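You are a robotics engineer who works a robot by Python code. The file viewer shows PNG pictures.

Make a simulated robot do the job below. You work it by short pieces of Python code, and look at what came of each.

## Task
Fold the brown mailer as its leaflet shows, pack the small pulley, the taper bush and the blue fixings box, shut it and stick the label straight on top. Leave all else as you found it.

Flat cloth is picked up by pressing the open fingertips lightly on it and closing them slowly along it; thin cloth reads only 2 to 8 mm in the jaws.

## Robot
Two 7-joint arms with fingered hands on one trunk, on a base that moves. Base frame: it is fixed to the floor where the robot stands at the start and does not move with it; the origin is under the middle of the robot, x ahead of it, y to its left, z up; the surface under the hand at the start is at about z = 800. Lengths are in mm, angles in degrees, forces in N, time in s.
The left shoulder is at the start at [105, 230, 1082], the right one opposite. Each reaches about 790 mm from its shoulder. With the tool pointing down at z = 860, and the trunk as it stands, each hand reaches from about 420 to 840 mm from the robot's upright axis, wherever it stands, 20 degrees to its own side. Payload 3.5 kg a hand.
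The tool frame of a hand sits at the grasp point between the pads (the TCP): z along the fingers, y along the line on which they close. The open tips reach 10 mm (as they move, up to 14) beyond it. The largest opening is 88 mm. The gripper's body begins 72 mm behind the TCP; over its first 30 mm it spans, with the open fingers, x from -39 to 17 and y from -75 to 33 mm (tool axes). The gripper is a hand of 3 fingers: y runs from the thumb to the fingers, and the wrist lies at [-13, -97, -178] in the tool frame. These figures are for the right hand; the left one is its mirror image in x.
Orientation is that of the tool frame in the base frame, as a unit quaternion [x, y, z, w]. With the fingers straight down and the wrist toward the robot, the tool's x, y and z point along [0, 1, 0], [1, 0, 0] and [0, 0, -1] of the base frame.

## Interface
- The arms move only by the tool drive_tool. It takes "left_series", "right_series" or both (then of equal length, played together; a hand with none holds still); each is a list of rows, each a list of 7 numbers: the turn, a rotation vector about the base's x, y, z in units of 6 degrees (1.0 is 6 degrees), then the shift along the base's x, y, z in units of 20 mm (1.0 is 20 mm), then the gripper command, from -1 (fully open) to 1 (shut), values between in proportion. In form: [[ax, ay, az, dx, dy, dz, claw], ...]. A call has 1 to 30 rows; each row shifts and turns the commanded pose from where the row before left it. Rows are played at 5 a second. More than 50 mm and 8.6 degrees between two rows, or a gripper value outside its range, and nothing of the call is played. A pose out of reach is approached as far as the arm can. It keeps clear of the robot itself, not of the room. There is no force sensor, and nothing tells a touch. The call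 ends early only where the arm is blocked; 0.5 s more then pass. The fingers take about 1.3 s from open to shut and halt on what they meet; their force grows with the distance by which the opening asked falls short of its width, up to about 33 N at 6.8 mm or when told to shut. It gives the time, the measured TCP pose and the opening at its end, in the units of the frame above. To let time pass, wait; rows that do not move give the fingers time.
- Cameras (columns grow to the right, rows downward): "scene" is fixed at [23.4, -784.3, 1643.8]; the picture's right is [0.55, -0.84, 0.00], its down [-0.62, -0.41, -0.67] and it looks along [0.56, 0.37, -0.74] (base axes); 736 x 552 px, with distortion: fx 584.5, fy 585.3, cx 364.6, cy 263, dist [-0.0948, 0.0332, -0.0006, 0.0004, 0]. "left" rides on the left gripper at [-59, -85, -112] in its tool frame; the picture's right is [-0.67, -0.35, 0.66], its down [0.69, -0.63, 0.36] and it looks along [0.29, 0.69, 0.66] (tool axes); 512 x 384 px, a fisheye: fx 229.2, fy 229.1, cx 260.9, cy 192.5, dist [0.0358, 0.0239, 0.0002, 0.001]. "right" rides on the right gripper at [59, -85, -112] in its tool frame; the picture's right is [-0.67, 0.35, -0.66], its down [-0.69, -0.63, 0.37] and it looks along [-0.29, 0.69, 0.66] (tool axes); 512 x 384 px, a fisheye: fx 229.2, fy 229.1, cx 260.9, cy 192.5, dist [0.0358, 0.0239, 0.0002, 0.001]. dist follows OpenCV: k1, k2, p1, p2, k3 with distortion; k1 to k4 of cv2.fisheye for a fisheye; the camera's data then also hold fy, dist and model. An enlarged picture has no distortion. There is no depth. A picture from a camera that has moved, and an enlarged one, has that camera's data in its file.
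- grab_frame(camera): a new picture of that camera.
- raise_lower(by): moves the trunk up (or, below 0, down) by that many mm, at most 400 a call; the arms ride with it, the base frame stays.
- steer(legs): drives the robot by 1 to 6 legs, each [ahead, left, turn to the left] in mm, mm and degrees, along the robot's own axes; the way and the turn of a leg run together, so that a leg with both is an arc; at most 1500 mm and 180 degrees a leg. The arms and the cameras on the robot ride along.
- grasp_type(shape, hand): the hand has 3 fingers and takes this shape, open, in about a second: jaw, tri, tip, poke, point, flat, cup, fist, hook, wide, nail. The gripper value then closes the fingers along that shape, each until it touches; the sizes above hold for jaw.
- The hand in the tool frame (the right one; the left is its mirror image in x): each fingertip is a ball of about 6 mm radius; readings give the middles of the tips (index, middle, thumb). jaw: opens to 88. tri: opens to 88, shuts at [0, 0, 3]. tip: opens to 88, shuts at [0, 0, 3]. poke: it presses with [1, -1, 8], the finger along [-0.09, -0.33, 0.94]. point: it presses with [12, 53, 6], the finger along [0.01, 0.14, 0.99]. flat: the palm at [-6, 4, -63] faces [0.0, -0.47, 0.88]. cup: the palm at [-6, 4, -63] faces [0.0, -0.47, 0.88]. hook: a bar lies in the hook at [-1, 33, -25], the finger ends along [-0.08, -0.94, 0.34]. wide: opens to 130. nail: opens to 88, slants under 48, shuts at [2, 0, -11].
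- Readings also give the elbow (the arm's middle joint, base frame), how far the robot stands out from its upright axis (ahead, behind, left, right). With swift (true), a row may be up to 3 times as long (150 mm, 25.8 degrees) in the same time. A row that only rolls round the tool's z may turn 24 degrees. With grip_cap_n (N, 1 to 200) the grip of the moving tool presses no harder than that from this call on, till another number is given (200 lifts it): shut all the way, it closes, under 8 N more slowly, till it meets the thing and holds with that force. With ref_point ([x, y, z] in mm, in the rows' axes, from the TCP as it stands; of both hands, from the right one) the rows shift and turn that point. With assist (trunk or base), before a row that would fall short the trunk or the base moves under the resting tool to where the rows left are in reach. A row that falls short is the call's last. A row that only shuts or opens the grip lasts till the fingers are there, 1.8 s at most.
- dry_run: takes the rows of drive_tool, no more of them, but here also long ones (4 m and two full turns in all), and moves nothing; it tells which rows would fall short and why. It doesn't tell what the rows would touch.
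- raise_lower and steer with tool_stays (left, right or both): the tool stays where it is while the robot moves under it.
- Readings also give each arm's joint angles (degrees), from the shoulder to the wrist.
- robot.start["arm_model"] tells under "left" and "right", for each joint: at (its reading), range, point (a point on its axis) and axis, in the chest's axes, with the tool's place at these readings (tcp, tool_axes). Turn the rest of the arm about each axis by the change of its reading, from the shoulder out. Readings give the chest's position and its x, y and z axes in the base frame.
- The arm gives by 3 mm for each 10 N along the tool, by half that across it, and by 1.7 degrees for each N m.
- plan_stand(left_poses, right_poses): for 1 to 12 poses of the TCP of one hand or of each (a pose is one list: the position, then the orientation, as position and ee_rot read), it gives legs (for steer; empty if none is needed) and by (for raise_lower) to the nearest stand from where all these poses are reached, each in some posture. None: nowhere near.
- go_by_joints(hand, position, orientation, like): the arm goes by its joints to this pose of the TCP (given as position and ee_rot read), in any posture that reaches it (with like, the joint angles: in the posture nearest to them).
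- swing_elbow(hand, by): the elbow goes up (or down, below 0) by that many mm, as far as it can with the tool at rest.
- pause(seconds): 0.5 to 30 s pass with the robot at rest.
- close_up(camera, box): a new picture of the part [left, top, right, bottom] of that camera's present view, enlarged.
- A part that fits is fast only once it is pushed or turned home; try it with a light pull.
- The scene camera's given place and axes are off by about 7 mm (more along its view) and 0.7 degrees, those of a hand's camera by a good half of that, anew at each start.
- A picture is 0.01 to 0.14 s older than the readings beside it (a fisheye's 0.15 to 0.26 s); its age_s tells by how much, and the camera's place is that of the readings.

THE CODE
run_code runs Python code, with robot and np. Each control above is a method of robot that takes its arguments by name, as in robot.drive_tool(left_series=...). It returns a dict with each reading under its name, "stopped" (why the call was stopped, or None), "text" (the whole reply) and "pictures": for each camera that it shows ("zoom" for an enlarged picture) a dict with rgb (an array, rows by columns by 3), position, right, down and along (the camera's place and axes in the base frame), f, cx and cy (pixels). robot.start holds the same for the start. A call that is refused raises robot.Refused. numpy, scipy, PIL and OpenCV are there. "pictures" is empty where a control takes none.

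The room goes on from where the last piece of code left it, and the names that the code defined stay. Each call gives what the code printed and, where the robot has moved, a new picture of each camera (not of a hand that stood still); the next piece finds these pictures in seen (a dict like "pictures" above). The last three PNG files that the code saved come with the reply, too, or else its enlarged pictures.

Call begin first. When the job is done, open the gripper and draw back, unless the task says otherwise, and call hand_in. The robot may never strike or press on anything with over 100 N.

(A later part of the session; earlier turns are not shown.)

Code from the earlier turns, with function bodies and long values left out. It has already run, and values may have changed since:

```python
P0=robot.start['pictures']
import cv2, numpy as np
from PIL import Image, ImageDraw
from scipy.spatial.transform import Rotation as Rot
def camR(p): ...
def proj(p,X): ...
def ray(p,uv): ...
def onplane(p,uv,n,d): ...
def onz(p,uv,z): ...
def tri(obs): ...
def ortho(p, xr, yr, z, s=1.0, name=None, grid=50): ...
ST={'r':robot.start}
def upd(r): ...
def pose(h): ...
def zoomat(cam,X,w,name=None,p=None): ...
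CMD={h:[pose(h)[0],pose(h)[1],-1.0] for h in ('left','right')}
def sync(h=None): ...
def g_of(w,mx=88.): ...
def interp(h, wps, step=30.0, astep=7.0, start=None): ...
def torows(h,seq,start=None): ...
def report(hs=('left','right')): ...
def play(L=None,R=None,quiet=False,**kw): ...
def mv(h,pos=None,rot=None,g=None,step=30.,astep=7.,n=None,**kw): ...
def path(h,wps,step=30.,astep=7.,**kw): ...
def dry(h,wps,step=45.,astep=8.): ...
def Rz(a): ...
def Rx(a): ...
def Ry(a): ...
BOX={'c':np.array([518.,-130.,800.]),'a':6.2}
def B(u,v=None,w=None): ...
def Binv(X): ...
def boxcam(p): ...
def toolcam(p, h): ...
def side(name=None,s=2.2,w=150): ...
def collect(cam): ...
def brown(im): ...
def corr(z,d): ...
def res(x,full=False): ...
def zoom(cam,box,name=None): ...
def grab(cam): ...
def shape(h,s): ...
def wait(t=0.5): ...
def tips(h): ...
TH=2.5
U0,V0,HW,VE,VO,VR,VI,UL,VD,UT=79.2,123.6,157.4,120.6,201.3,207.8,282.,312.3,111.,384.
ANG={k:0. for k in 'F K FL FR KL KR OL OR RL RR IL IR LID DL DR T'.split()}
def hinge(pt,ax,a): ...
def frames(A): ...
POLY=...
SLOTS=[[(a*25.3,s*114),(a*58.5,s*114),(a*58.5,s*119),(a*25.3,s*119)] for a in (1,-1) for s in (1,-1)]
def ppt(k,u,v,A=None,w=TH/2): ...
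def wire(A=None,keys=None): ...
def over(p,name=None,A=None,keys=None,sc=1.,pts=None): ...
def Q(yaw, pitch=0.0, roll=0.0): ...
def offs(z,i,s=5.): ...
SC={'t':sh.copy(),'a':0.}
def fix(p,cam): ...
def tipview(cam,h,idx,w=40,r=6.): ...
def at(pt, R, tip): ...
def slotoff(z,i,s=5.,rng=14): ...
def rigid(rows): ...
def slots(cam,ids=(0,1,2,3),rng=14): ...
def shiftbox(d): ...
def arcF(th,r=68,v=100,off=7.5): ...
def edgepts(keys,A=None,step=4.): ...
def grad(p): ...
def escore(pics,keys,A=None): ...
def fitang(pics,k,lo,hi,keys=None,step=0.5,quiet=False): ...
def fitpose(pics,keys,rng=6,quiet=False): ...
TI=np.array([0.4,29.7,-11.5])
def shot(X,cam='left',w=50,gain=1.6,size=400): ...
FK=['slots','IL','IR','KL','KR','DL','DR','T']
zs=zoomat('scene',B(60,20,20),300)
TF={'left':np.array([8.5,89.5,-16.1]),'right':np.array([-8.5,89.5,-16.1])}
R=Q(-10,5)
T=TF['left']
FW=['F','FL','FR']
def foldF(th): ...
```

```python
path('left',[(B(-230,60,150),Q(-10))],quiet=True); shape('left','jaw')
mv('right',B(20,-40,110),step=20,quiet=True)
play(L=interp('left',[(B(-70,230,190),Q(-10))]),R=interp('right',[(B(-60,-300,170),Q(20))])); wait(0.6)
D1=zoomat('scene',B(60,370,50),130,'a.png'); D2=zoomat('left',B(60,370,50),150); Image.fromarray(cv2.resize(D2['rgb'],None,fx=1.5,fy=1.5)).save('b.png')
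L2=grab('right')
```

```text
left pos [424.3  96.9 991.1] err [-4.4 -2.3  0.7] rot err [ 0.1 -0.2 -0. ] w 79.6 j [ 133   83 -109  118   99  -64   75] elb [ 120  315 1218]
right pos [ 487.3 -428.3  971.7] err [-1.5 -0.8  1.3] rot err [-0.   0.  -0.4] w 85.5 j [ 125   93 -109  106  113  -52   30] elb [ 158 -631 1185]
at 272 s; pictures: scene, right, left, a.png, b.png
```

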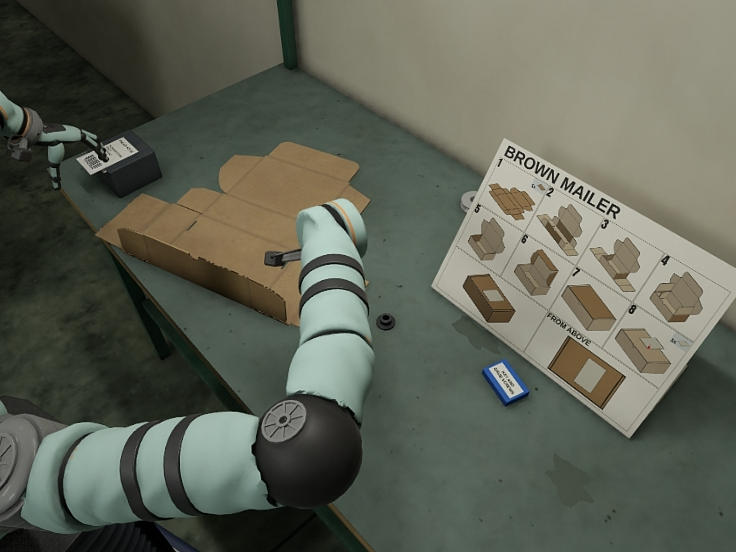

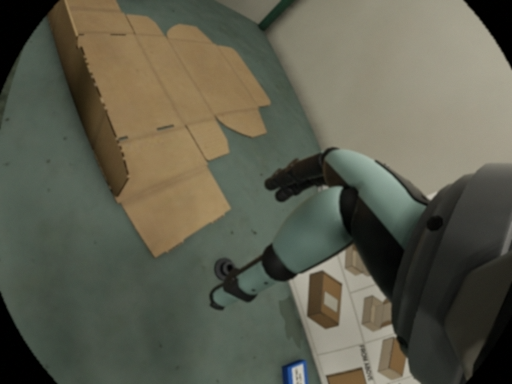

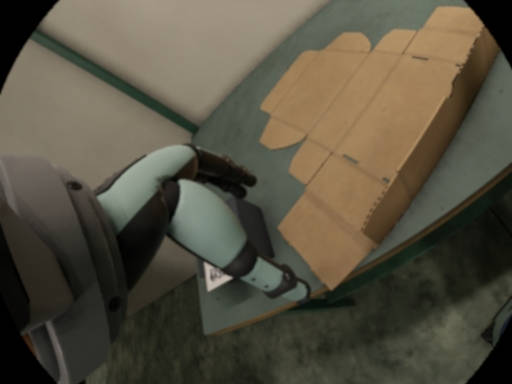

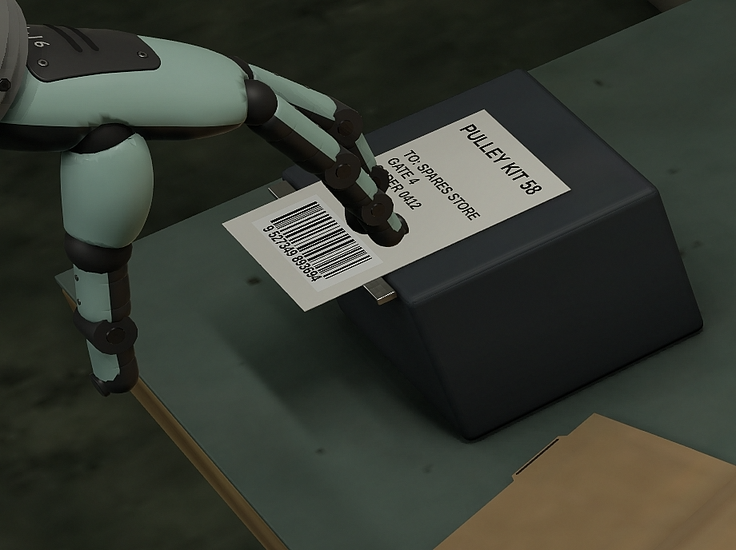

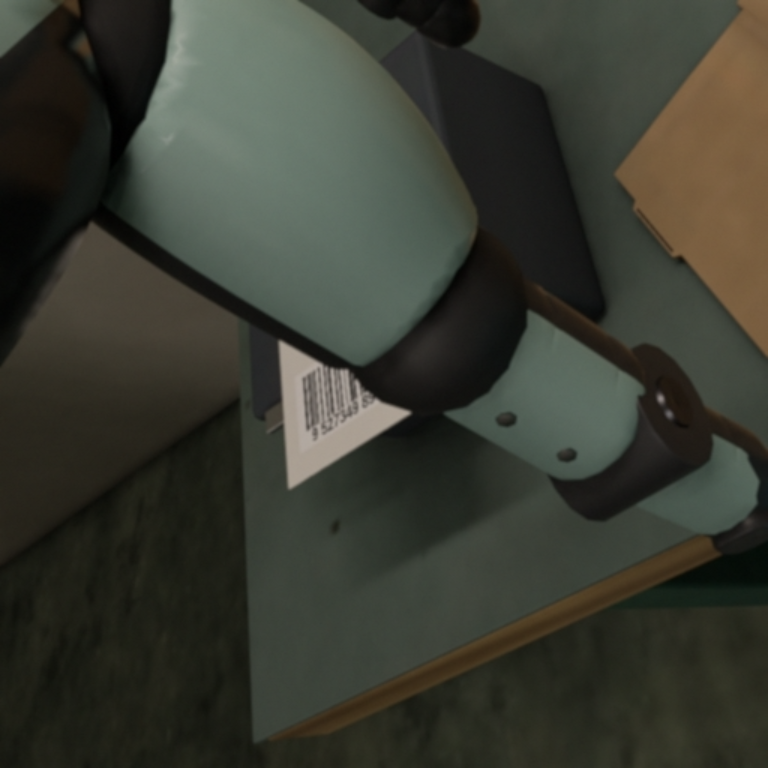

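```python
print('label near-left',tri([(D1,(222,223)),(D2,np.array([289,489])/1.5)]))
print('top far right',tri([(D1,(655,189)),(D2,np.array([419,32])/1.5)]))
print('bottom',onz(D1,[(470,440),(703,330)],800.4)); print('table corner',onz(D1,[(57,274)],800.4))
for zt in (868,872,876): print(zt,onz(D1,[(222,223),(305,311),(571,189),(484,110),(408,305),(655,189),(525,69),(283,172)],zt).round(0)[:,:2].tolist())
S0=fix(P0['scene'],'scene'); R0=fix(P0['right'],'right')
print('leaflet top left',tri([(S0,(502.5,138)),(R0,(427,91))]), onz(S0,[(432,286),(631,437)],800.4))
r0=ST['r']; print(r0['chest position'],r0['chest axes'],r0['trunk travel left (down, up)'])
r=upd(robot.raise_lower(by=-60)); sync(); print(r['chest position'],r['chest axes'],r['trunk travel left (down, up)'],r['stands out']); report()
```

```text
label near-left (array([523.59, 305.56, 870.26]), array([0.1, 0.1]))
top far right (array([634.47, 174.28, 869.24]), array([0.3, 0.3]))
bottom [[529.26 197.61 800.4 ]
 [631.07 168.91 800.4 ]]
table corner [[507.66 436.2  800.4 ]]
868 [[525.0, 309.0], [506.0, 234.0], [617.0, 206.0], [636.0, 279.0], [530.0, 202.0], [636.0, 176.0], [666.0, 288.0], [561.0, 316.0]]
872 [[523.0, 303.0], [503.0, 229.0], [614.0, 200.0], [633.0, 274.0], [527.0, 197.0], [633.0, 171.0], [663.0, 282.0], [559.0, 310.0]]
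876 [[520.0, 298.0], [501.0, 223.0], [611.0, 195.0], [630.0, 268.0], [525.0, 192.0], [629.0, 166.0], [659.0, 277.0], [556.0, 305.0]]
leaflet top left (array([ 810.42, -541.08, 1067.22]), array([0.3, 0.3])) [[ 675.01 -503.98  800.4 ]
 [ 570.31 -913.31  800.4 ]]
[-53.5, -154.8, 1064.0] [[0.9653, 0.0754, -0.2501], [-0.0778, 0.997, 0.0003], [0.2493, 0.0191, 0.9682]] [-144.0, 311.0]
[-22.4, -152.5, 987.9] [[0.9312, 0.0727, -0.3572], [-0.0778, 0.997, 0.0003], [0.3562, 0.0275, 0.934]] [-84.0, 371.0] [633.0, 253.0, 547.0, 583.0]
left pos [425.9  98.7 934.2] err [0. 0. 0.] rot err [0. 0. 0.] w 79.6 j [114  89 -72 123 106 -85  81] elb [ 148  342 1086]
right pos [ 488.1 -426.5  912.3] err [0. 0. 0.] rot err [0. 0. 0.] w 85.5 j [ 96 100 -63 113 113 -68  39] elb [ 169 -647 1068]
at 276 s; pictures: scene, right, left
```

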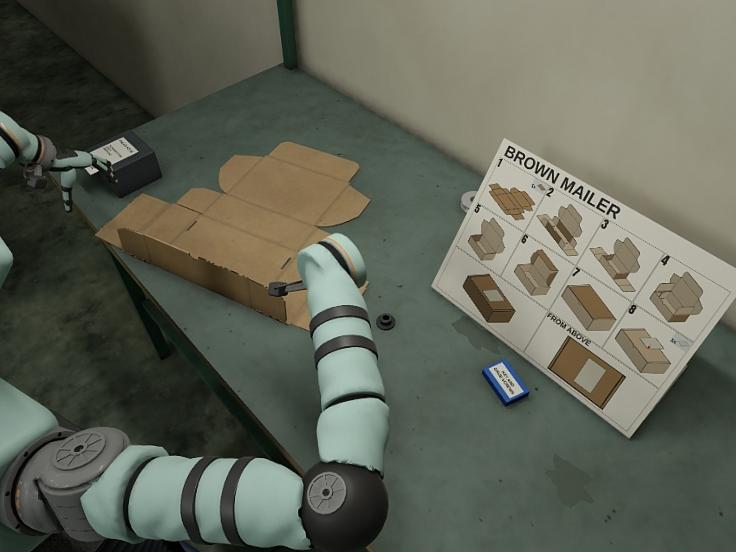

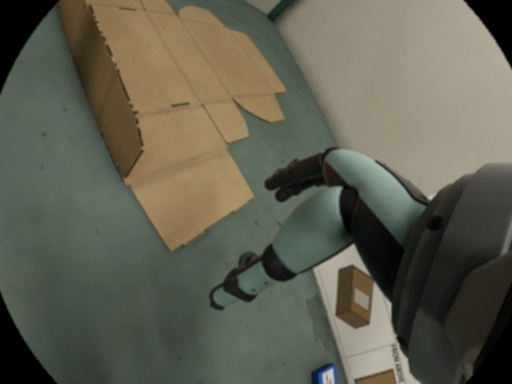

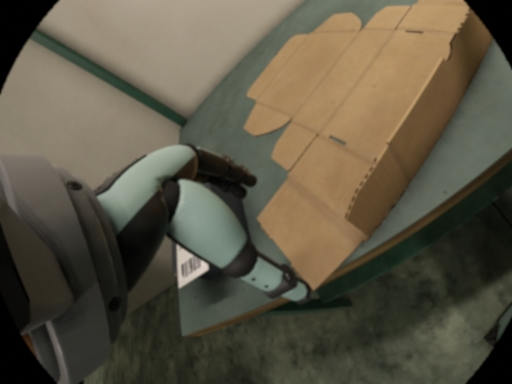

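```python
lib8=r'''
AM=robot.start['arm_model']
def fk(h,q):
    m=AM[h]; T=np.eye(4); pts=[]; axs=[]
    for i in range(7):
        pt=np.array(m['point'][i]); ax=np.array(m['axis'][i]); ax=ax/np.linalg.norm(ax)
        pts.append(T[:3,:3]@pt+T[:3,3]); axs.append(T[:3,:3]@ax); T=T@hinge(pt,ax,q[i]-m['at'][i])
    C=np.array(ST['r']['chest axes']).T; c=np.array(ST['r']['chest position'])
    return c+C@(T[:3,:3]@np.array(m['tcp'])+T[:3,3]), C@T[:3,:3]@np.array(m['tool_axes']).T, c+np.array(pts)@C.T, np.array(axs)@C.T
def ik(h,P,R,q0,it=60):
    q=np.array(q0,float); lo,hi=np.array(AM[h]['range']).T; Rm=R.as_matrix()
    for i in range(it):
        p,M,pts,axs=fk(h,q); e=np.r_[P-p,200*Rot.from_matrix(Rm@M.T).as_rotvec()]
        if np.linalg.norm(e)<0.5: break
        J=np.vstack([np.cross(axs,p-pts).T,200*axs.T]); W=np.clip(np.minimum(q-lo,hi-q)/15,0.05,1)
        dq=np.degrees(W*(J.T@np.linalg.solve((J*W)@J.T+100*np.eye(6),e))); dq*=min(1,12/np.abs(dq).max()); q=np.clip(q+dq,lo+1,hi-1)
    return q,np.linalg.norm(e)
def postures(h,P,R,n=40,seed=0):
    rs=np.random.RandomState(seed); lo,hi=np.array(AM[h]['range']).T; out=[]
    for i in range(n):
        q,e=ik(h,P,R,lo+(hi-lo)*rs.uniform(.15,.85,7),it=80)
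        if e<2: out.append((np.minimum(q-lo,hi-q).min(),q,fk(h,q)[2][3]))
    return sorted(out,key=lambda o:-o[0])
HS={'jaw':{88:[(42,-33),(48,-13),(49,2),(54,-38),(54,-13),(50,3),(-33,-46),(-45,-18),(-50,1)],30:[(36,-28),(30,-8),(21,3),(42,-30),(33,-8),(21,3),(-31,-44),(-28,-15),(-22,3)],0:[(14,-30),(6,-11),(0,3),(27,-28),(14,-8),(2,3),(-21,-42),(-9,-17),(0,1)]}}
def handpts(h,shp='jaw',w=88):
    # capsules (name,a,b,r) of the right hand, mirrored for the left
    if shp=='jaw':
        K=HS['jaw']; a=np.array([[np.interp(w,[0,30,88],[K[0][i][j],K[30][i][j],K[88][i][j]]) for j in (0,1)] for i in range(9)]); J=np.c_[[5,5,5,-9,-9,-9,1,0,0],a]
    elif shp=='nail': J=np.array([(3,50,-37),(1,43,-17),(0,30,-11),(-8,27,-27),(-7,3,-28),(-7,-3,-39),(1,-35,-45),(0,-46,-19),(0,-30,-11)])
    elif shp=='flat': J=np.array([(8,56,-44),(9,70,-31),(10,81,-21),(-9,58,-43),(-9,77,-27),(-9,89,-16),(24,9,-62),(30,31,-47),(35,47,-39)])
    elif shp=='point': J=np.array([(8,45,-33),(10,52,-12),(11,53,0),(-8,20,-30),(-8,-2,-33),(-7,-6,-47),(8,-18,-44),(12,4,-24),(15,26,-22)])
    elif shp=='poke': J=np.array([(4,14,-30),(3,6,-11),(2,1,3),(-8,27,-27),(-7,3,-28),(-7,-3,-39),(3,-34,-45),(4,-17,-23),(5,-3,-34)])
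    J=J.astype(float); mi,mm,tb=np.array([7,26,-69.]),np.array([-9,26,-69.]),np.array([3,-22,-80.]); fl=np.array([-8,-53,-122.]); wr=np.array([-13,-97,-178.])
    C=[('index',mi,J[0],7.5),('index',J[0],J[1],7),('indextip',J[1],J[2],6.2),('middle',mm,J[3],7.5),('middle',J[3],J[4],7),('middletip',J[4],J[5],6.2),
       ('thumb',tb,J[6],12),('thumb',J[6],J[7],7.5),('thumbtip',J[7],J[8],6.5),('palm',np.array([3,-42,-106.]),mi+[0,-6,-4],11),('palm',np.array([-15,-42,-106.]),mm+[-3,-6,-4],11),
       ('flange',fl,fl,31),('wrist',np.array([-10,-72,-150.]),wr,42),('camera',np.array([63,-97,-124.]),np.array([59,-88,-115.]),17),('camera',fl,np.array([63,-97,-124.]),7)]
    m=np.array([-1 if h=='left' else 1,1,1]); return [(n,a*m,b*m,r) for n,a,b,r in C]
def polydist(X,T,poly):
    q=(X-T[:3,3])@T[:3,:3]; P=np.array(poly,float); A=P; Bq=np.roll(P,-1,0); d=Bq-A
    t=np.clip(((q[:,None,:2]-A)*d).sum(-1)/(d*d).sum(-1),0,1); de=np.linalg.norm(q[:,None,:2]-A-t[...,None]*d,axis=-1).min(1)
    y=q[:,1:2]; x=q[:,0:1]; cr=((A[:,1]>y)!=(Bq[:,1]>y))&(x<d[:,0]*(y-A[:,1])/np.where(np.abs(d[:,1])<1e-9,1e-9,d[:,1])+A[:,0])
    return np.hypot(np.where(cr.sum(1)%2==1,0,de),q[:,2]-TH/2)-TH/2
def quad(o,a,b):
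    o,a,b=[np.array(x,float) for x in (o,a,b)]; ex=(a-o)/np.linalg.norm(a-o); ez=np.cross(ex,b-o); ez/=np.linalg.norm(ez); ey=np.cross(ez,ex)
    T=np.eye(4); T[:3,:3]=np.c_[ex,ey,ez]; T[:3,3]=o; La=np.linalg.norm(a-o); bb=((b-o)@ex,(b-o)@ey); return T,[(0,0),(La,0),(La+bb[0],bb[1]),bb]
OBST={'leaflet':quad((675,-504,800),(570,-913,800),(810,-541,1067)),'leafback':quad((870,-556,800),(765,-965,800),(810,-541,1067)),
 'disptop':quad((528,199,870),(635,173,870),(560,313,870)),'dispside':quad((528,199,870),(635,173,870),(528,199,800)),'dispfront':quad((528,199,870),(560,313,870),(528,199,800)),
 'label':quad((504,231,870),(615,203,870),(524,306,870)),'table':quad((507,436,799),(150,-964,799),(1150,272,799))}
def clear(h,seq,shp='jaw',As=None,lim=12,skip=(),q0=None,arm=True,w=None):
    q=np.array(q0 if q0 is not None else ST['r'][h+'_joint angles']); worst={}; emax=0
    for i,(P,R,g) in enumerate(seq):
        X=[];rad=[];nm=[]
        caps=[(n,P+R.apply(a),P+R.apply(b),r) for n,a,b,r in handpts(h,shp,(1-g)*44 if w is None else w)]
        if arm:
            q,e=ik(h,P,R,q); emax=max(emax,e); pts=fk(h,q)[2]; caps.append(('forearm',pts[5],pts[3],45))
        for n,a,b,r in caps:
            k=max(2,int(np.linalg.norm(b-a)/max(5,r*.6))+1); X.append(np.linspace(a,b,k)); rad+=[r]*k; nm+=[n]*k
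        X=np.vstack(X); rad=np.array(rad); Xb=Binv(X); T=frames(As[i] if As else ANG)
        for k,(Tk,poly,Y) in {**{k:(T[k],POLY[k],Xb) for k in POLY},**{k:(v[0],v[1],X) for k,v in OBST.items()}}.items():
            if k in skip: continue
            d=polydist(Y,Tk,poly)-rad
            for j in np.where(d<lim)[0]:
                if (nm[j],k) not in worst or d[j]<worst[(nm[j],k)][0]: worst[(nm[j],k)]=(round(float(d[j]),1),i)
    print(h,len(seq),'rows; ik err',round(emax,1),'q',np.round(q).astype(int),'|',', '.join(f'{a}/{b} {v[0]}@{v[1]}' for (a,b),v in sorted(worst.items(),key=lambda x:x[1][0])))
    return q
'''
open('lib8.py','w').write(lib8); exec(lib8)
upd(robot.raise_lower(by=60)); sync()
play(L=interp('left',[(B(-90,150,170),Q(-35))]),R=interp('right',[(B(-90,-170,170),Q(35))]),quiet=True)
r=upd(robot.steer(legs=[[100,0,0]])); print(r['stopped'],r['robot x, y, heading'],r['chest position']); sync(); wait(0.6)
for h in ('left','right'): print(fk(h,ST['r'][h+'_joint angles'])[0],pose(h)[0])
fitpose([zoomat('scene',B(60,20,20),300)],FK,rng=3)
rl=slots('left',rng=8); rr=slots('right',rng=8); print(rigid(rl),rigid(rr))
Image.fromarray(np.zeros((8,8,3),np.uint8)).save('a.png')
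```

```text
None [-4.5, -152.9, 4.6] [46.8, -148.8, 1057.4]
[512.31  26.36 974.69] [515.6  25.8 974.3]
[ 542.28 -293.93  974.87] [ 546.1 -294.2  973.3]
box moved [ 0.53 -0.2   0.04] score 330.4 {'c': array([ 520.74, -123.32,  800.4 ]), 'a': np.float64(5.4728730386301425)}
left 0 [-1.   -2.4   0.95]
left 1 [-1.4  -2.4   0.94]
left 2 [-1.2 -2.8  0.9]
left 3 [-1.6  -3.    0.88]
right 0 [-3.4  -4.    0.87]
right 1 [-3.6  -4.    0.86]
right 2 [-3.4  -4.    0.96]
right 3 [-1.6  -4.    0.88]
[-1.3  -2.65 -0.04] [-3.   -4.    0.22]
at 288 s; pictures: scene, right, left, a.png
```

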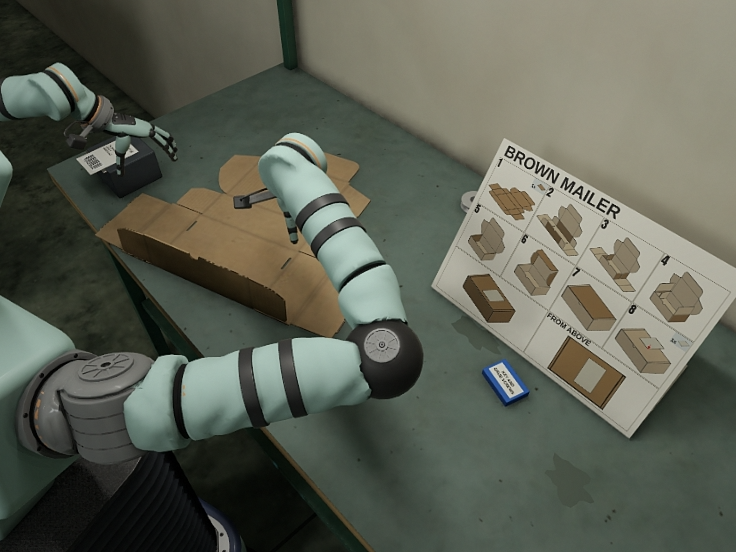

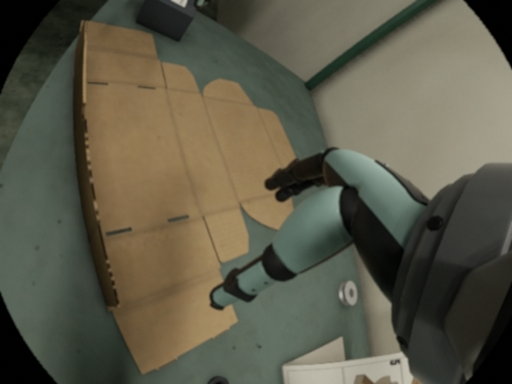

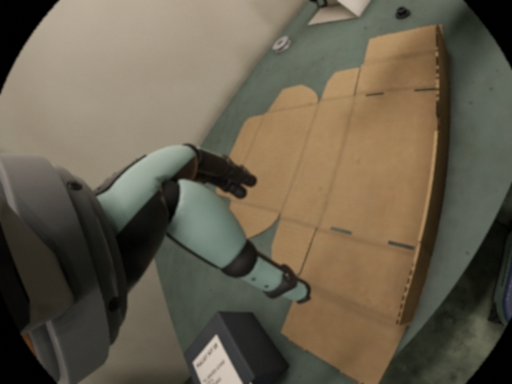

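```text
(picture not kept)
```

```python
def drift(d):
    t=Rz(BOX['a']).apply([d[0],d[1],0]); BOX['c']=BOX['c']+t; SC['t']=SC['t']+t
drift([-2.1,-3.3])
C0=Rot.from_matrix(np.array([[-1,0,0],[0,0,-1],[0,-1,0]]).T)
def CG(phi,psi=0.,sig=0.): return Rz(BOX['a'])*Ry(-phi)*Rz(psi)*Rx(sig)*C0
TJ=np.array([2,49.5,2.5])
print(ST['r']['left_joint angles'])
for phi,psi,sig,pt in ((20,0,0,(205,140,12)),(20,25,0,(205,140,12)),(30,25,0,(205,140,14)),(50,20,0,(165,140,100)),(75,10,0,(80,140,135)),(85,0,0,(0,140,115))):
    R=CG(phi,psi,sig); P=at(pt,R,TJ); print(phi,psi,sig,pt,'wrist',Binv(P+R.apply([13,-97,-178])).round(0))
    for m,q,el in postures('left',P,R,30)[:30:4]: print('   ',round(m),np.round(q).astype(int),Binv(el).round(0))
```

```text
[91.4, 72.0, -55.5, 116.9, 103.4, -81.0, 59.0]
20 0 0 (205, 140, 12) wrist [145. 320. 146.]
    40 [  89   46  -84   42  -41   66 -129] [-129.  367.  220.]
    40 [  76   39  -43   42  -86   79 -122] [-139.  360.  168.]
    35 [  95   45 -104   42  -19   65 -137] [-123.  358.  243.]
    29 [  83    6   69   42   49 -122  105] [-128.  229.  151.]
    11 [  85    5   75   42  139  122 -161] [-126.  225.  159.]
    1 [  96   45 -106   42 -163  -64   78] [-123.  357.  245.]
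20 25 0 (205, 140, 12) wrist [ 74. 299. 120.]
    71 [ 64  50 -46  73 -83  39 -76] [-184.  424.  141.]
    71 [ 71  54 -60  73 -66  30 -80] [-175.  431.  173.]
    67 [ 82  58 -80  74 -33  22 -98] [-163.  430.  216.]
    47 [  54   33  -15   72 -117   62  -81] [-199.  375.   72.]
    24 [  98   56 -111   74 -140  -23   49] [-144.  406.  273.]
    9 [  86  -14   88   74   37 -114  105] [-162.  136.  135.]
    1 [ 83  58 -83  74 163 -21  90] [-162.  429.  221.]
30 25 0 (205, 140, 14) wrist [ 57. 299.  98.]
    68 [ 58  49 -42  76 -82  31 -83] [-199.  428.  120.]
    67 [ 65  54 -55  77 -63  22 -89] [-189.  437.  151.]
    57 [  75   58  -74   77  -23   15 -115] [-175.  439.  192.]
    29 [ 100   55 -118   77 -103  -28   10] [-143.  403.  276.]
    26 [  87   59  -95   77 -138  -17   27] [-159.  428.  236.]
    7 [  87  -16   96   77   39 -112   91] [-167.  123.  139.]
    1 [ 74  58 -73  77 163 -15  74] [-176.  439.  191.]
50 20 0 (165, 140, 100) wrist [  6. 306. 139.]
    49 [  44   40  -13   95 -109   44  -92] [-245.  418.   56.]
    49 [ 52  56 -36  95 -85  21 -87] [-231.  467.  127.]
    49 [ 59  63 -49  95 -62  11 -98] [-221.  478.  166.]
    45 [  65   66  -59   96  -26    7 -127] [-215.  481.  190.]
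    25 [ 108   66 -122   96  -78  -37  -29] [-171.  437.  323.]
    2 [  69   68  -65   96 -162   -6   18] [-211.  481.  206.]
    1 [ 122   -5  146   95   17 -123   48] [-141.  118.  299.]
    1 [  70   68  -66   96   21    6 -171] [-210.  481.  209.]
75 10 0 (80, 140, 135) wrist [-72. 316. 132.]
    31 [  29   33   -2  113 -111   47 -121] [-313.  410.    7.]
    31 [ 30  15  11 113  93 -69  85] [-312.  329.  -26.]
    31 [  37   61  -27  113  -78   12 -115] [-291.  501.  113.]
    30 [ 45  70 -42 114  36   4 141] [-276.  516.  163.]
    30 [  53   75  -54  114 -101  -11  -71] [-265.  519.  195.]
    2 [  43   68  -38  114  -15    3 -170] [-280.  513.  151.]
    1 [  52  -22   51  114   92 -123   88] [-265.  135.   21.]
85 0 0 (0, 140, 115) wrist [-147.  320.  117.]
    17 [  15   31    1  127 -114   51 -135] [-386.  414.  -12.]
    17 [ 15  40  -4 127  92 -39  71] [-381.  451.   14.]
    17 [ 17  53 -12 127  90 -24  72] [-368.  495.   60.]
    16 [  28   73  -32  128  -73   -2 -128] [-334.  536.  150.]
    16 [  27   72  -30  128  -45   -1 -156] [-336.  535.  146.]
    1 [  26   71  -30  128 -163    1  -39] [-337.  534.  143.]
    1 [  34  -22   40  128  101 -123   80] [-334.  150.  -19.]
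at 288 s; pictures: none, as the robot has not moved
```

```python
_frames=frames
ANG.update(tilt=0.,du=0.,dw=0.)
def frames(A):
    T=_frames(A); G=hinge([U0,0,0],[0,1,0],A.get('tilt',0)); G[:3,3]+=[A.get('du',0),0,A.get('dw',0)]
    return {k:G@v for k,v in T.items()}
def tilted(al,ut=UL):
    lid=al; k=al+min(5,al); b=al+min(10,2*al); c=lambda a:np.cos(np.radians(a)); s=lambda a:np.sin(np.radians(a))
    return {**ANG,'tilt':b,'K':b-k,'LID':k-lid,'T':lid,'du':ut-(UL-HW)*c(lid)-(HW-U0)*c(k)-U0,'dw':(UL-HW)*s(lid)+(HW-U0)*s(k)}
ANG['F']=91.
pp=ppt('F',-134,0); print(pp)
seq=interp('right',[(B(pp+[0,0,70]),Q(0),g_of(36)),(B(pp),Q(0))],step=20)
clear('right',seq)
lift=[(B(ppt('F',-134,0,tilted(a,UL-a*.6))),Q(0,-tilted(a)['tilt']*.8),1.) for a in np.arange(0,21,1.)]
print(dry('right',[(B(pp+[0,0,70]),Q(0)),(B(pp),Q(0))]+lift[::4]))
play(R=seq[:-4]); wait(0.5)
over(grab('right'),'a.png',sc=1.5,pts=np.vstack([tips('right')]));
```

```text
[-78.24   0.    56.04]
right 14 rows; ik err 0.0 q [ 101   42  -81  127   89 -113  145] | 
every row is in reach
right fingertips at the last pose, as now bent (base frame): [[539.0, -119.0, 991.0], [541.0, -133.0, 990.0], [450.0, -132.0, 1032.0]]
right pos [ 442.  -133.1  928.2] err [0.9 1.2 1.8] rot err [-0.2 -0.4 -0. ] w 34.0 j [ 112   45  -77  128  102 -114  143] elb [ 410 -430 1138]
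at 294 s; pictures: scene, right, a.png
```

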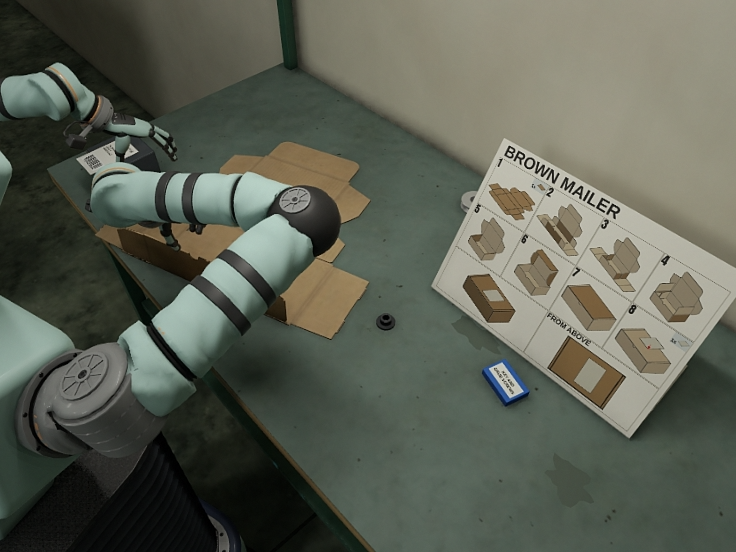

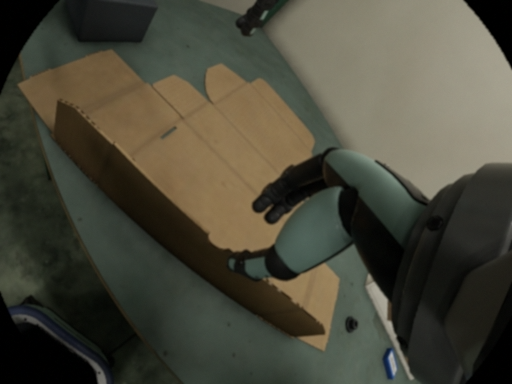

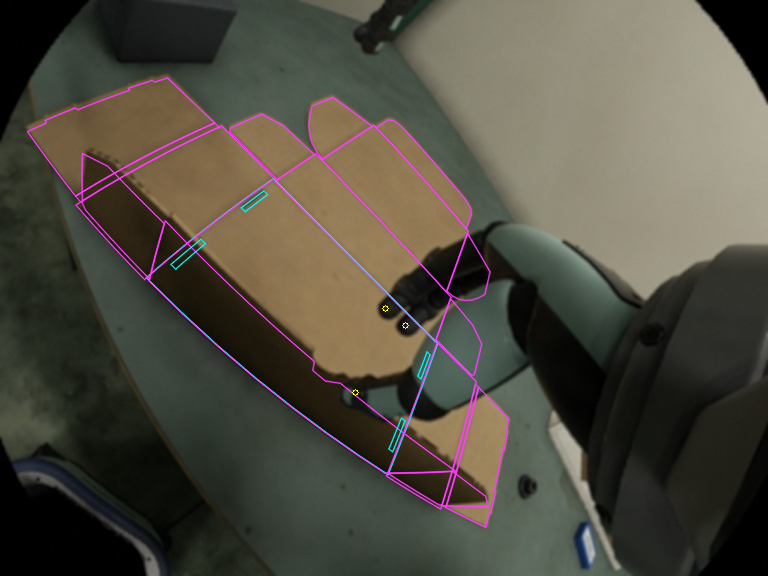

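```python
za=zoomat('right',B(-79,160,35),90); zb=zoomat('left',B(-79,160,35),120); zc=zoomat('scene',B(-79,160,35),60)
over(za,'a.png',sc=1.5,keys=['base','F','FL','OL']); over(zb,'b.png',sc=1.5,keys=['base','F','FL','OL']); over(zc,'c.png',keys=['base','F','FL','OL']);
```

```text
at 297 s; pictures: a.png, b.png, c.png
```

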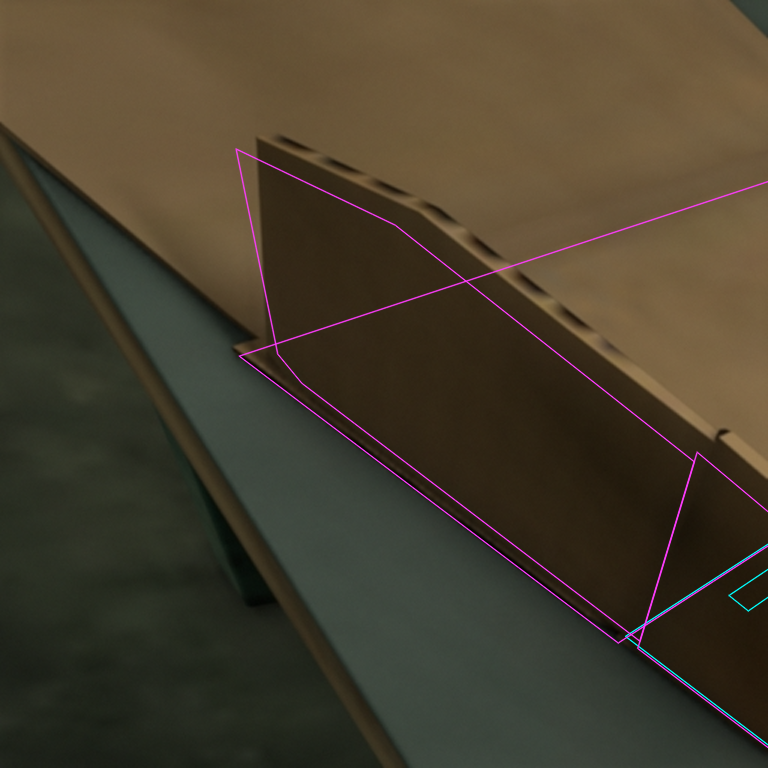

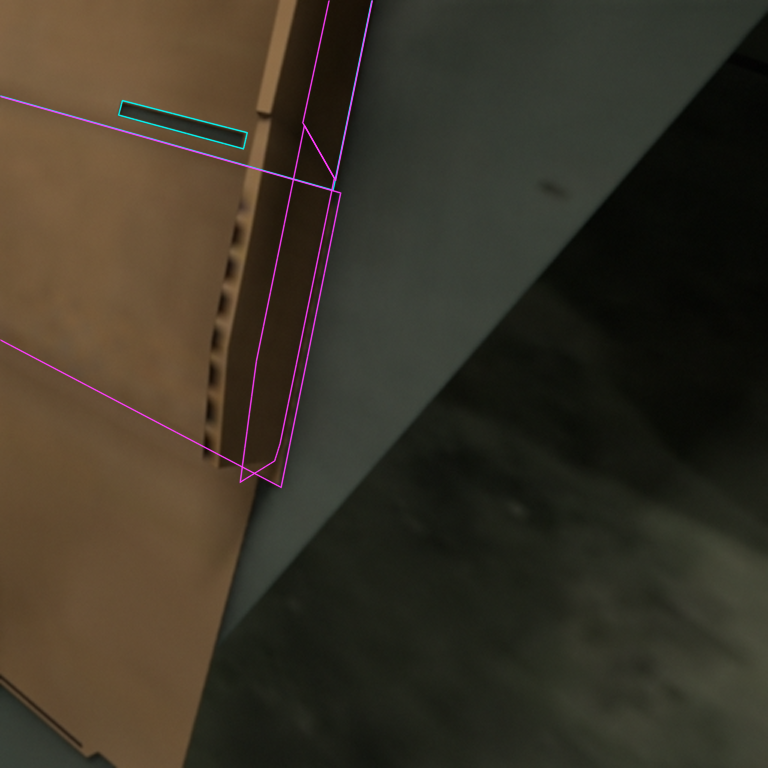

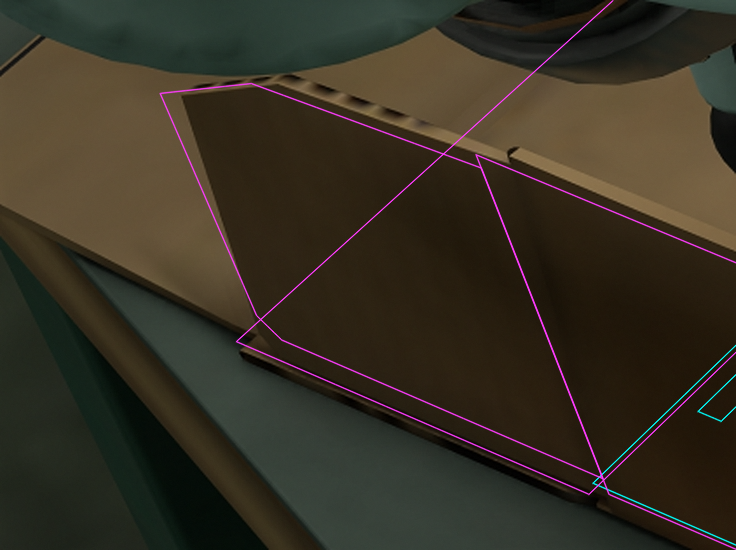

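```python
def T3(*obs):
    X_,e=tri([(p,np.array(uv,float)) for p,uv in obs]); print(np.round(Binv(X_),1),e); return Binv(X_)
k=1/1.5
T3((za,(257*k,138*k)),(zb,(219*k,467*k)),(zc,(181,96)))
T3((za,(719*k,433*k)),(zb,(270*k,113*k)),(zc,(513,157)))
T3((za,(233*k,347*k)),(zc,(240,351)))
zs=zoomat('scene',B(-79,0,35),200); fitang([za,zb,zc,grab('right'),grab('left')],'F',85,105,FW)
a=np.arange(86,102,1.); print([ (x,round(escore([zs],FW,{**ANG,'F':x}))) for x in a])
Image.fromarray(np.zeros((8,8,3),np.uint8)).save('a.png')
```

```text
[-74.5 195.4  58.2] [1.8 0.7 1.4]
[-71.8 120.6  75.5] [2.3 1.  1.6]
[-76.2 209.1  -9.2] [0.2 0.2]
F 94.5 score 486.3 median 359.1
[(np.float64(86.0), 33), (np.float64(87.0), 36), (np.float64(88.0), 42), (np.float64(89.0), 53), (np.float64(90.0), 59), (np.float64(91.0), 65), (np.float64(92.0), 84), (np.float64(93.0), 84), (np.float64(94.0), 76), (np.float64(95.0), 81), (np.float64(96.0), 67), (np.float64(97.0), 48), (np.float64(98.0), 46), (np.float64(99.0), 44), (np.float64(100.0), 45), (np.float64(101.0), 44)]
at 300 s; pictures: a.png
```

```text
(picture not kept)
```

```python
def edgepts(keys,A=None,step=4.):
    T=frames(A or ANG); P0=[];P1=[]
    for k in keys:
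        polys=SLOTS if k=='slots' else [POLY[k]]; M=T['base' if k=='slots' else k]
        for P in polys:
            P=np.array(P+[P[0]],float)
            for i in range(len(P)-1):
                L=np.linalg.norm(P[i+1]-P[i]); n=max(1,int(L/step)); t=(np.arange(n)+.5)/n; Qp=P[i]+np.outer(t,P[i+1]-P[i]); d=(P[i+1]-P[i])/L
                ww=np.full(n,TH) if k=='slots' else np.where(np.arange(n)%2,TH,0.)
                for arr,q in ((P0,Qp),(P1,Qp+d)): arr.append((M@np.c_[q,ww,np.ones(n)].T).T[:,:3])
    return B(np.vstack(P0)),B(np.vstack(P1))
ANG['F']=95.5
pp=ppt('F',-133,0); mv('right',B(pp),Q(0,-4),step=15)
mv('right',g=1.,n=1,grip_cap_n=14); wait(0.5); print(ST['r']['right_fingertips'])
def liftpose(a): 
    A=tilted(a,UL-a*.6); return (B(ppt('F',-133,0,A)),Q(0,-4-A['tilt']*.85),1.)
path('right',[liftpose(a) for a in np.arange(1,11,.75)]); wait(0.5)
over(grab('left'),'a.png',A=tilted(10,UL-6),sc=1.5);
```

```text
right pos [ 446.9 -132.1  855. ] err [ 1.6  1.8 -0.2] rot err [0.  0.2 0. ] w 34.1 j [ 101   42  -80  125   92 -110  140] elb [ 421 -433 1076]
right pos [ 446.6 -132.1  855.2] err [ 1.3  1.8 -0. ] rot err [0.  0.2 0. ] w 0.0 j [ 101   42  -80  125   92 -110  140] elb [ 421 -433 1076]
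[[3.1, 2.9, 3.5], [-9.7, 4.9, 2.2], [-0.9, -6.0, 3.2]]
right pos [ 473.8 -130.5  956.2] err [0.1 0.6 0.1] rot err [ 0.   0.1 -0.2] w 0.0 j [ 111   45  -71  105  125 -112  120] elb [ 413 -431 1136]
at 310 s; pictures: scene, right, a.png
```

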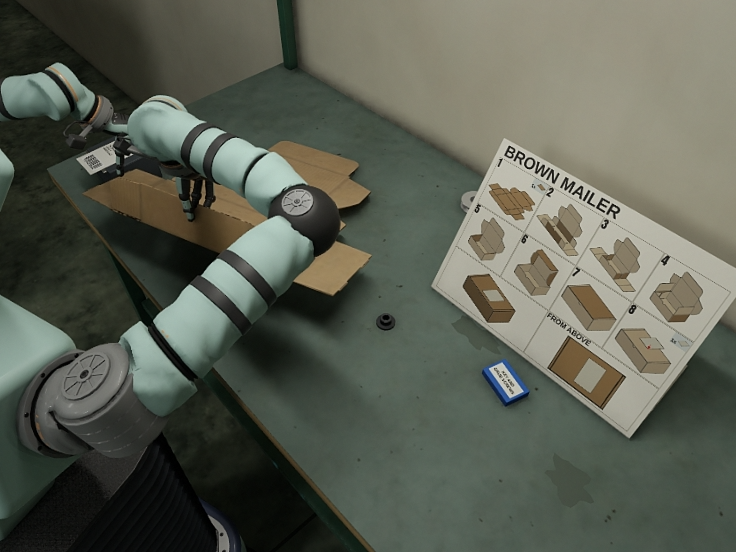

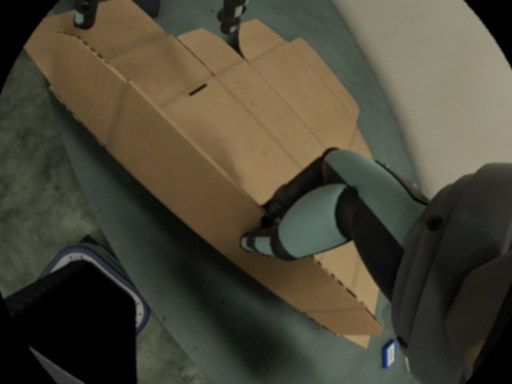

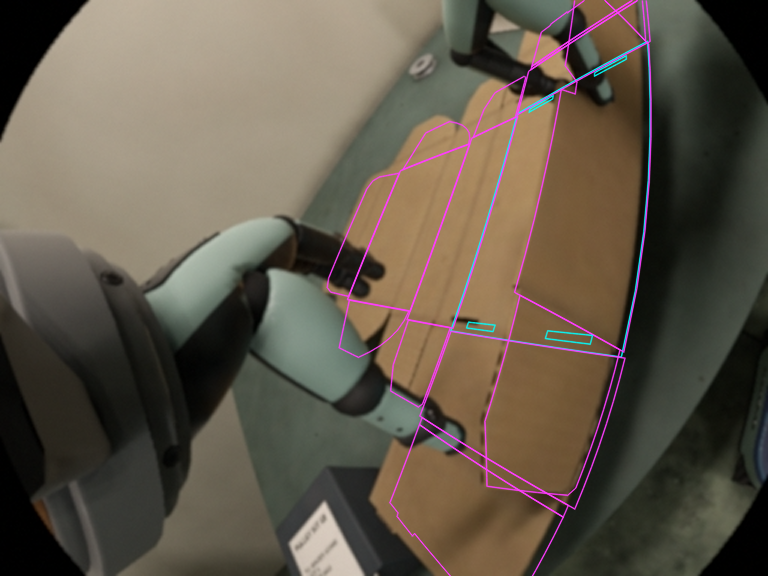

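```python
P,R,g=CMD['left']; A10=tilted(10,UL-6)
R1=CG(25,25)
wps=[(P+[5,0,60],R),(B(60,230,220),R),(at((175,235,130),R1,TJ),R1)]
seq=interp('left',wps); clear('left',seq,As=[A10]*len(seq),lim=30); print(dry('left',wps))
```

```text
left 28 rows; ik err 0.5 q [ 74  77 -60  87 147 -35 110] | thumbtip/FL 21.7@0
every row is in reach
left fingertips at the last pose, as now bent (base frame): [[676.0, 128.0, 932.0], [666.0, 120.0, 925.0], [630.0, 122.0, 1019.0]]
at 312 s; pictures: scene
```

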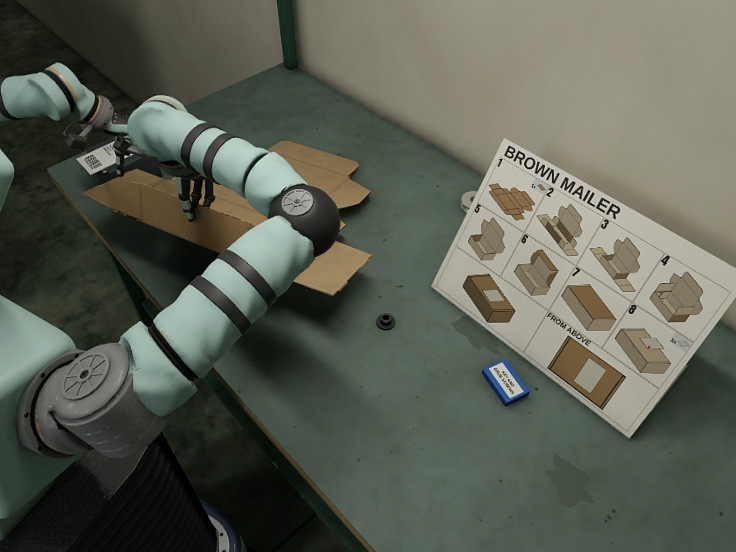

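```python
R1=CG(20,10)
wps=[(P+[5,0,60],R),(B(60,260,260),R),(at((170,290,230),R1,TJ),R1)]
seq=interp('left',wps); clear('left',seq,As=[A10]*len(seq),lim=30); play(L=seq)
def gj(h,like,P=None,R=None):
    P=CMD[h][0] if P is None else P; R=CMD[h][1] if R is None else R
    r=upd(robot.go_by_joints(hand=h,position=[float(x) for x in P],orientation=[float(x) for x in R.as_quat()],like=[float(x) for x in like])); CMD[h][0]=np.array(P); CMD[h][1]=R; print(r['stopped']); report([h])
for m,q,el in postures('left',*CMD['left'][:2],30)[:30:3]: print('   ',round(m),np.round(q).astype(int),Binv(el).round(0))
```

```text
left 27 rows; ik err 0.4 q [ 89  73 -56  59 163 -85 120] | thumbtip/FL 21.7@0
left pos [ 644.7  180.2 1077.9] err [-0.1  0.8  0.5] rot err [-0.2 -0.2  0.1] w 79.6 j [ 78  66 -30  60 149 -94 130] elb [ 281  320 1058]
    58 [  83   70  -42   60  -77   89 -107] [-195.  476.  272.]
    58 [  80   68  -35   60  -83   92 -107] [-191.  473.  261.]
    58 [  79   66  -30   60  -89   94 -106] [-188.  469.  252.]
    55 [ 106   76  -90   61  -41   77 -117] [-206.  474.  341.]
    14 [ 128   26  133   60  -23 -133   94] [-127.  270.  387.]
    8 [  81   31   36   60  118 -153  164] [-127.  350.  192.]
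    5 [ 121   74 -117   60 -159  -75   95] [-206.  458.  377.]
    1 [ 116   19  109   61   29 -163  126] [-110.  252.  331.]
    1 [ 89  73 -56  60 163 -84 119] [-200.  479.  294.]
at 320 s; pictures: scene, left
```

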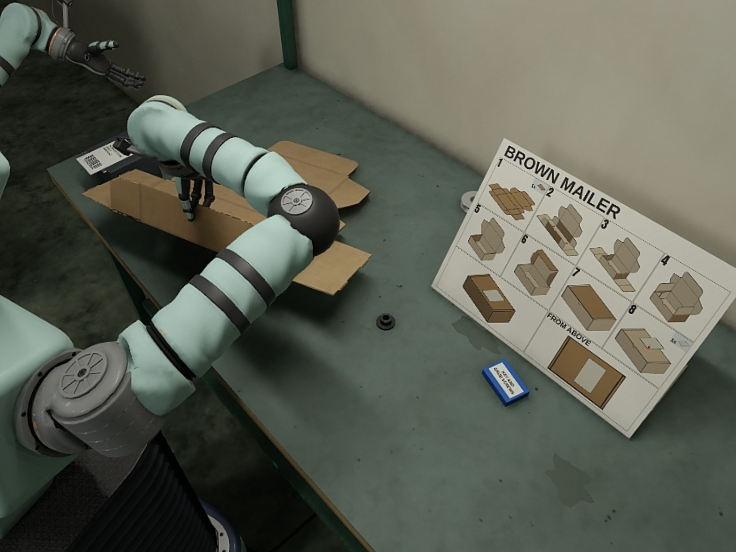

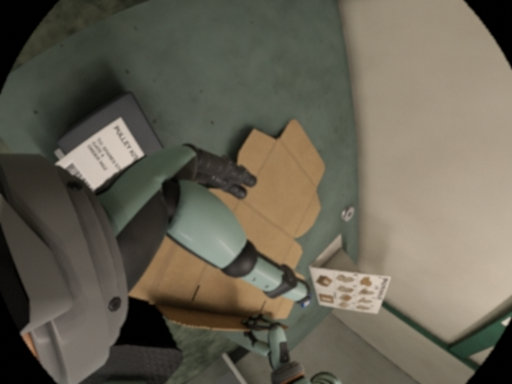

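```python
gj('left',[90,72,-58,60,-65,83,-110]); wait(0.5)
from scipy.optimize import minimize, differential_evolution
def fitgen(pics,keys,mk,x0,span,n=400,seed=0):
    rs=np.random.RandomState(seed); x0=np.array(x0,float); span=np.array(span,float); f=lambda x:-escore(pics,keys,mk(x))
    c=sorted([(f(x),tuple(x)) for x in [x0]+list(x0+span*rs.uniform(-1,1,(n,len(x0))))])[:5]
    best=min([minimize(f,np.array(k[1]),method='Nelder-Mead',options={'xatol':.1,'fatol':.1,'initial_simplex':np.array(k[1])+np.vstack([np.zeros(len(x0)),np.diag(span/6)])}) for k in c],key=lambda r:r.fun)
    print('fit',np.round(best.x,1),'score',round(-best.fun),'start',round(-f(x0))); return mk(best.x)
def chain(x):
    lid,k,b,ut=x; c=lambda a:np.cos(np.radians(a)); s=lambda a:np.sin(np.radians(a))
    return {**ANG,'tilt':b,'K':b-k,'LID':k-lid,'T':lid,'du':ut-(UL-HW)*c(lid)-(HW-U0)*c(k)-U0,'dw':(UL-HW)*s(lid)+(HW-U0)*s(k)}
zs=zoomat('scene',B(150,-80,20),240); zl=zoomat('left',B(180,130,20),170)
A=fitgen([zs,zl],['base','K','LID','T','DL','DR','KL','KR'],chain,[6,14,24,306],[6,8,6,14])
over(zs,'a.png',A=A); over(zl,'b.png',A=A,sc=1.5);
```

```text
None
left pos [ 644.7  179.7 1076.5] err [-0.1  0.3 -0.9] rot err [-0.2  0.1  0.2] w 79.6 j [  90   75  -58   62  -64   83 -109] elb [ 269  332 1097]
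fit [ 15.   15.5  18.7 313.7] score 409 start 182
at 329 s; pictures: scene, a.png, b.png
```

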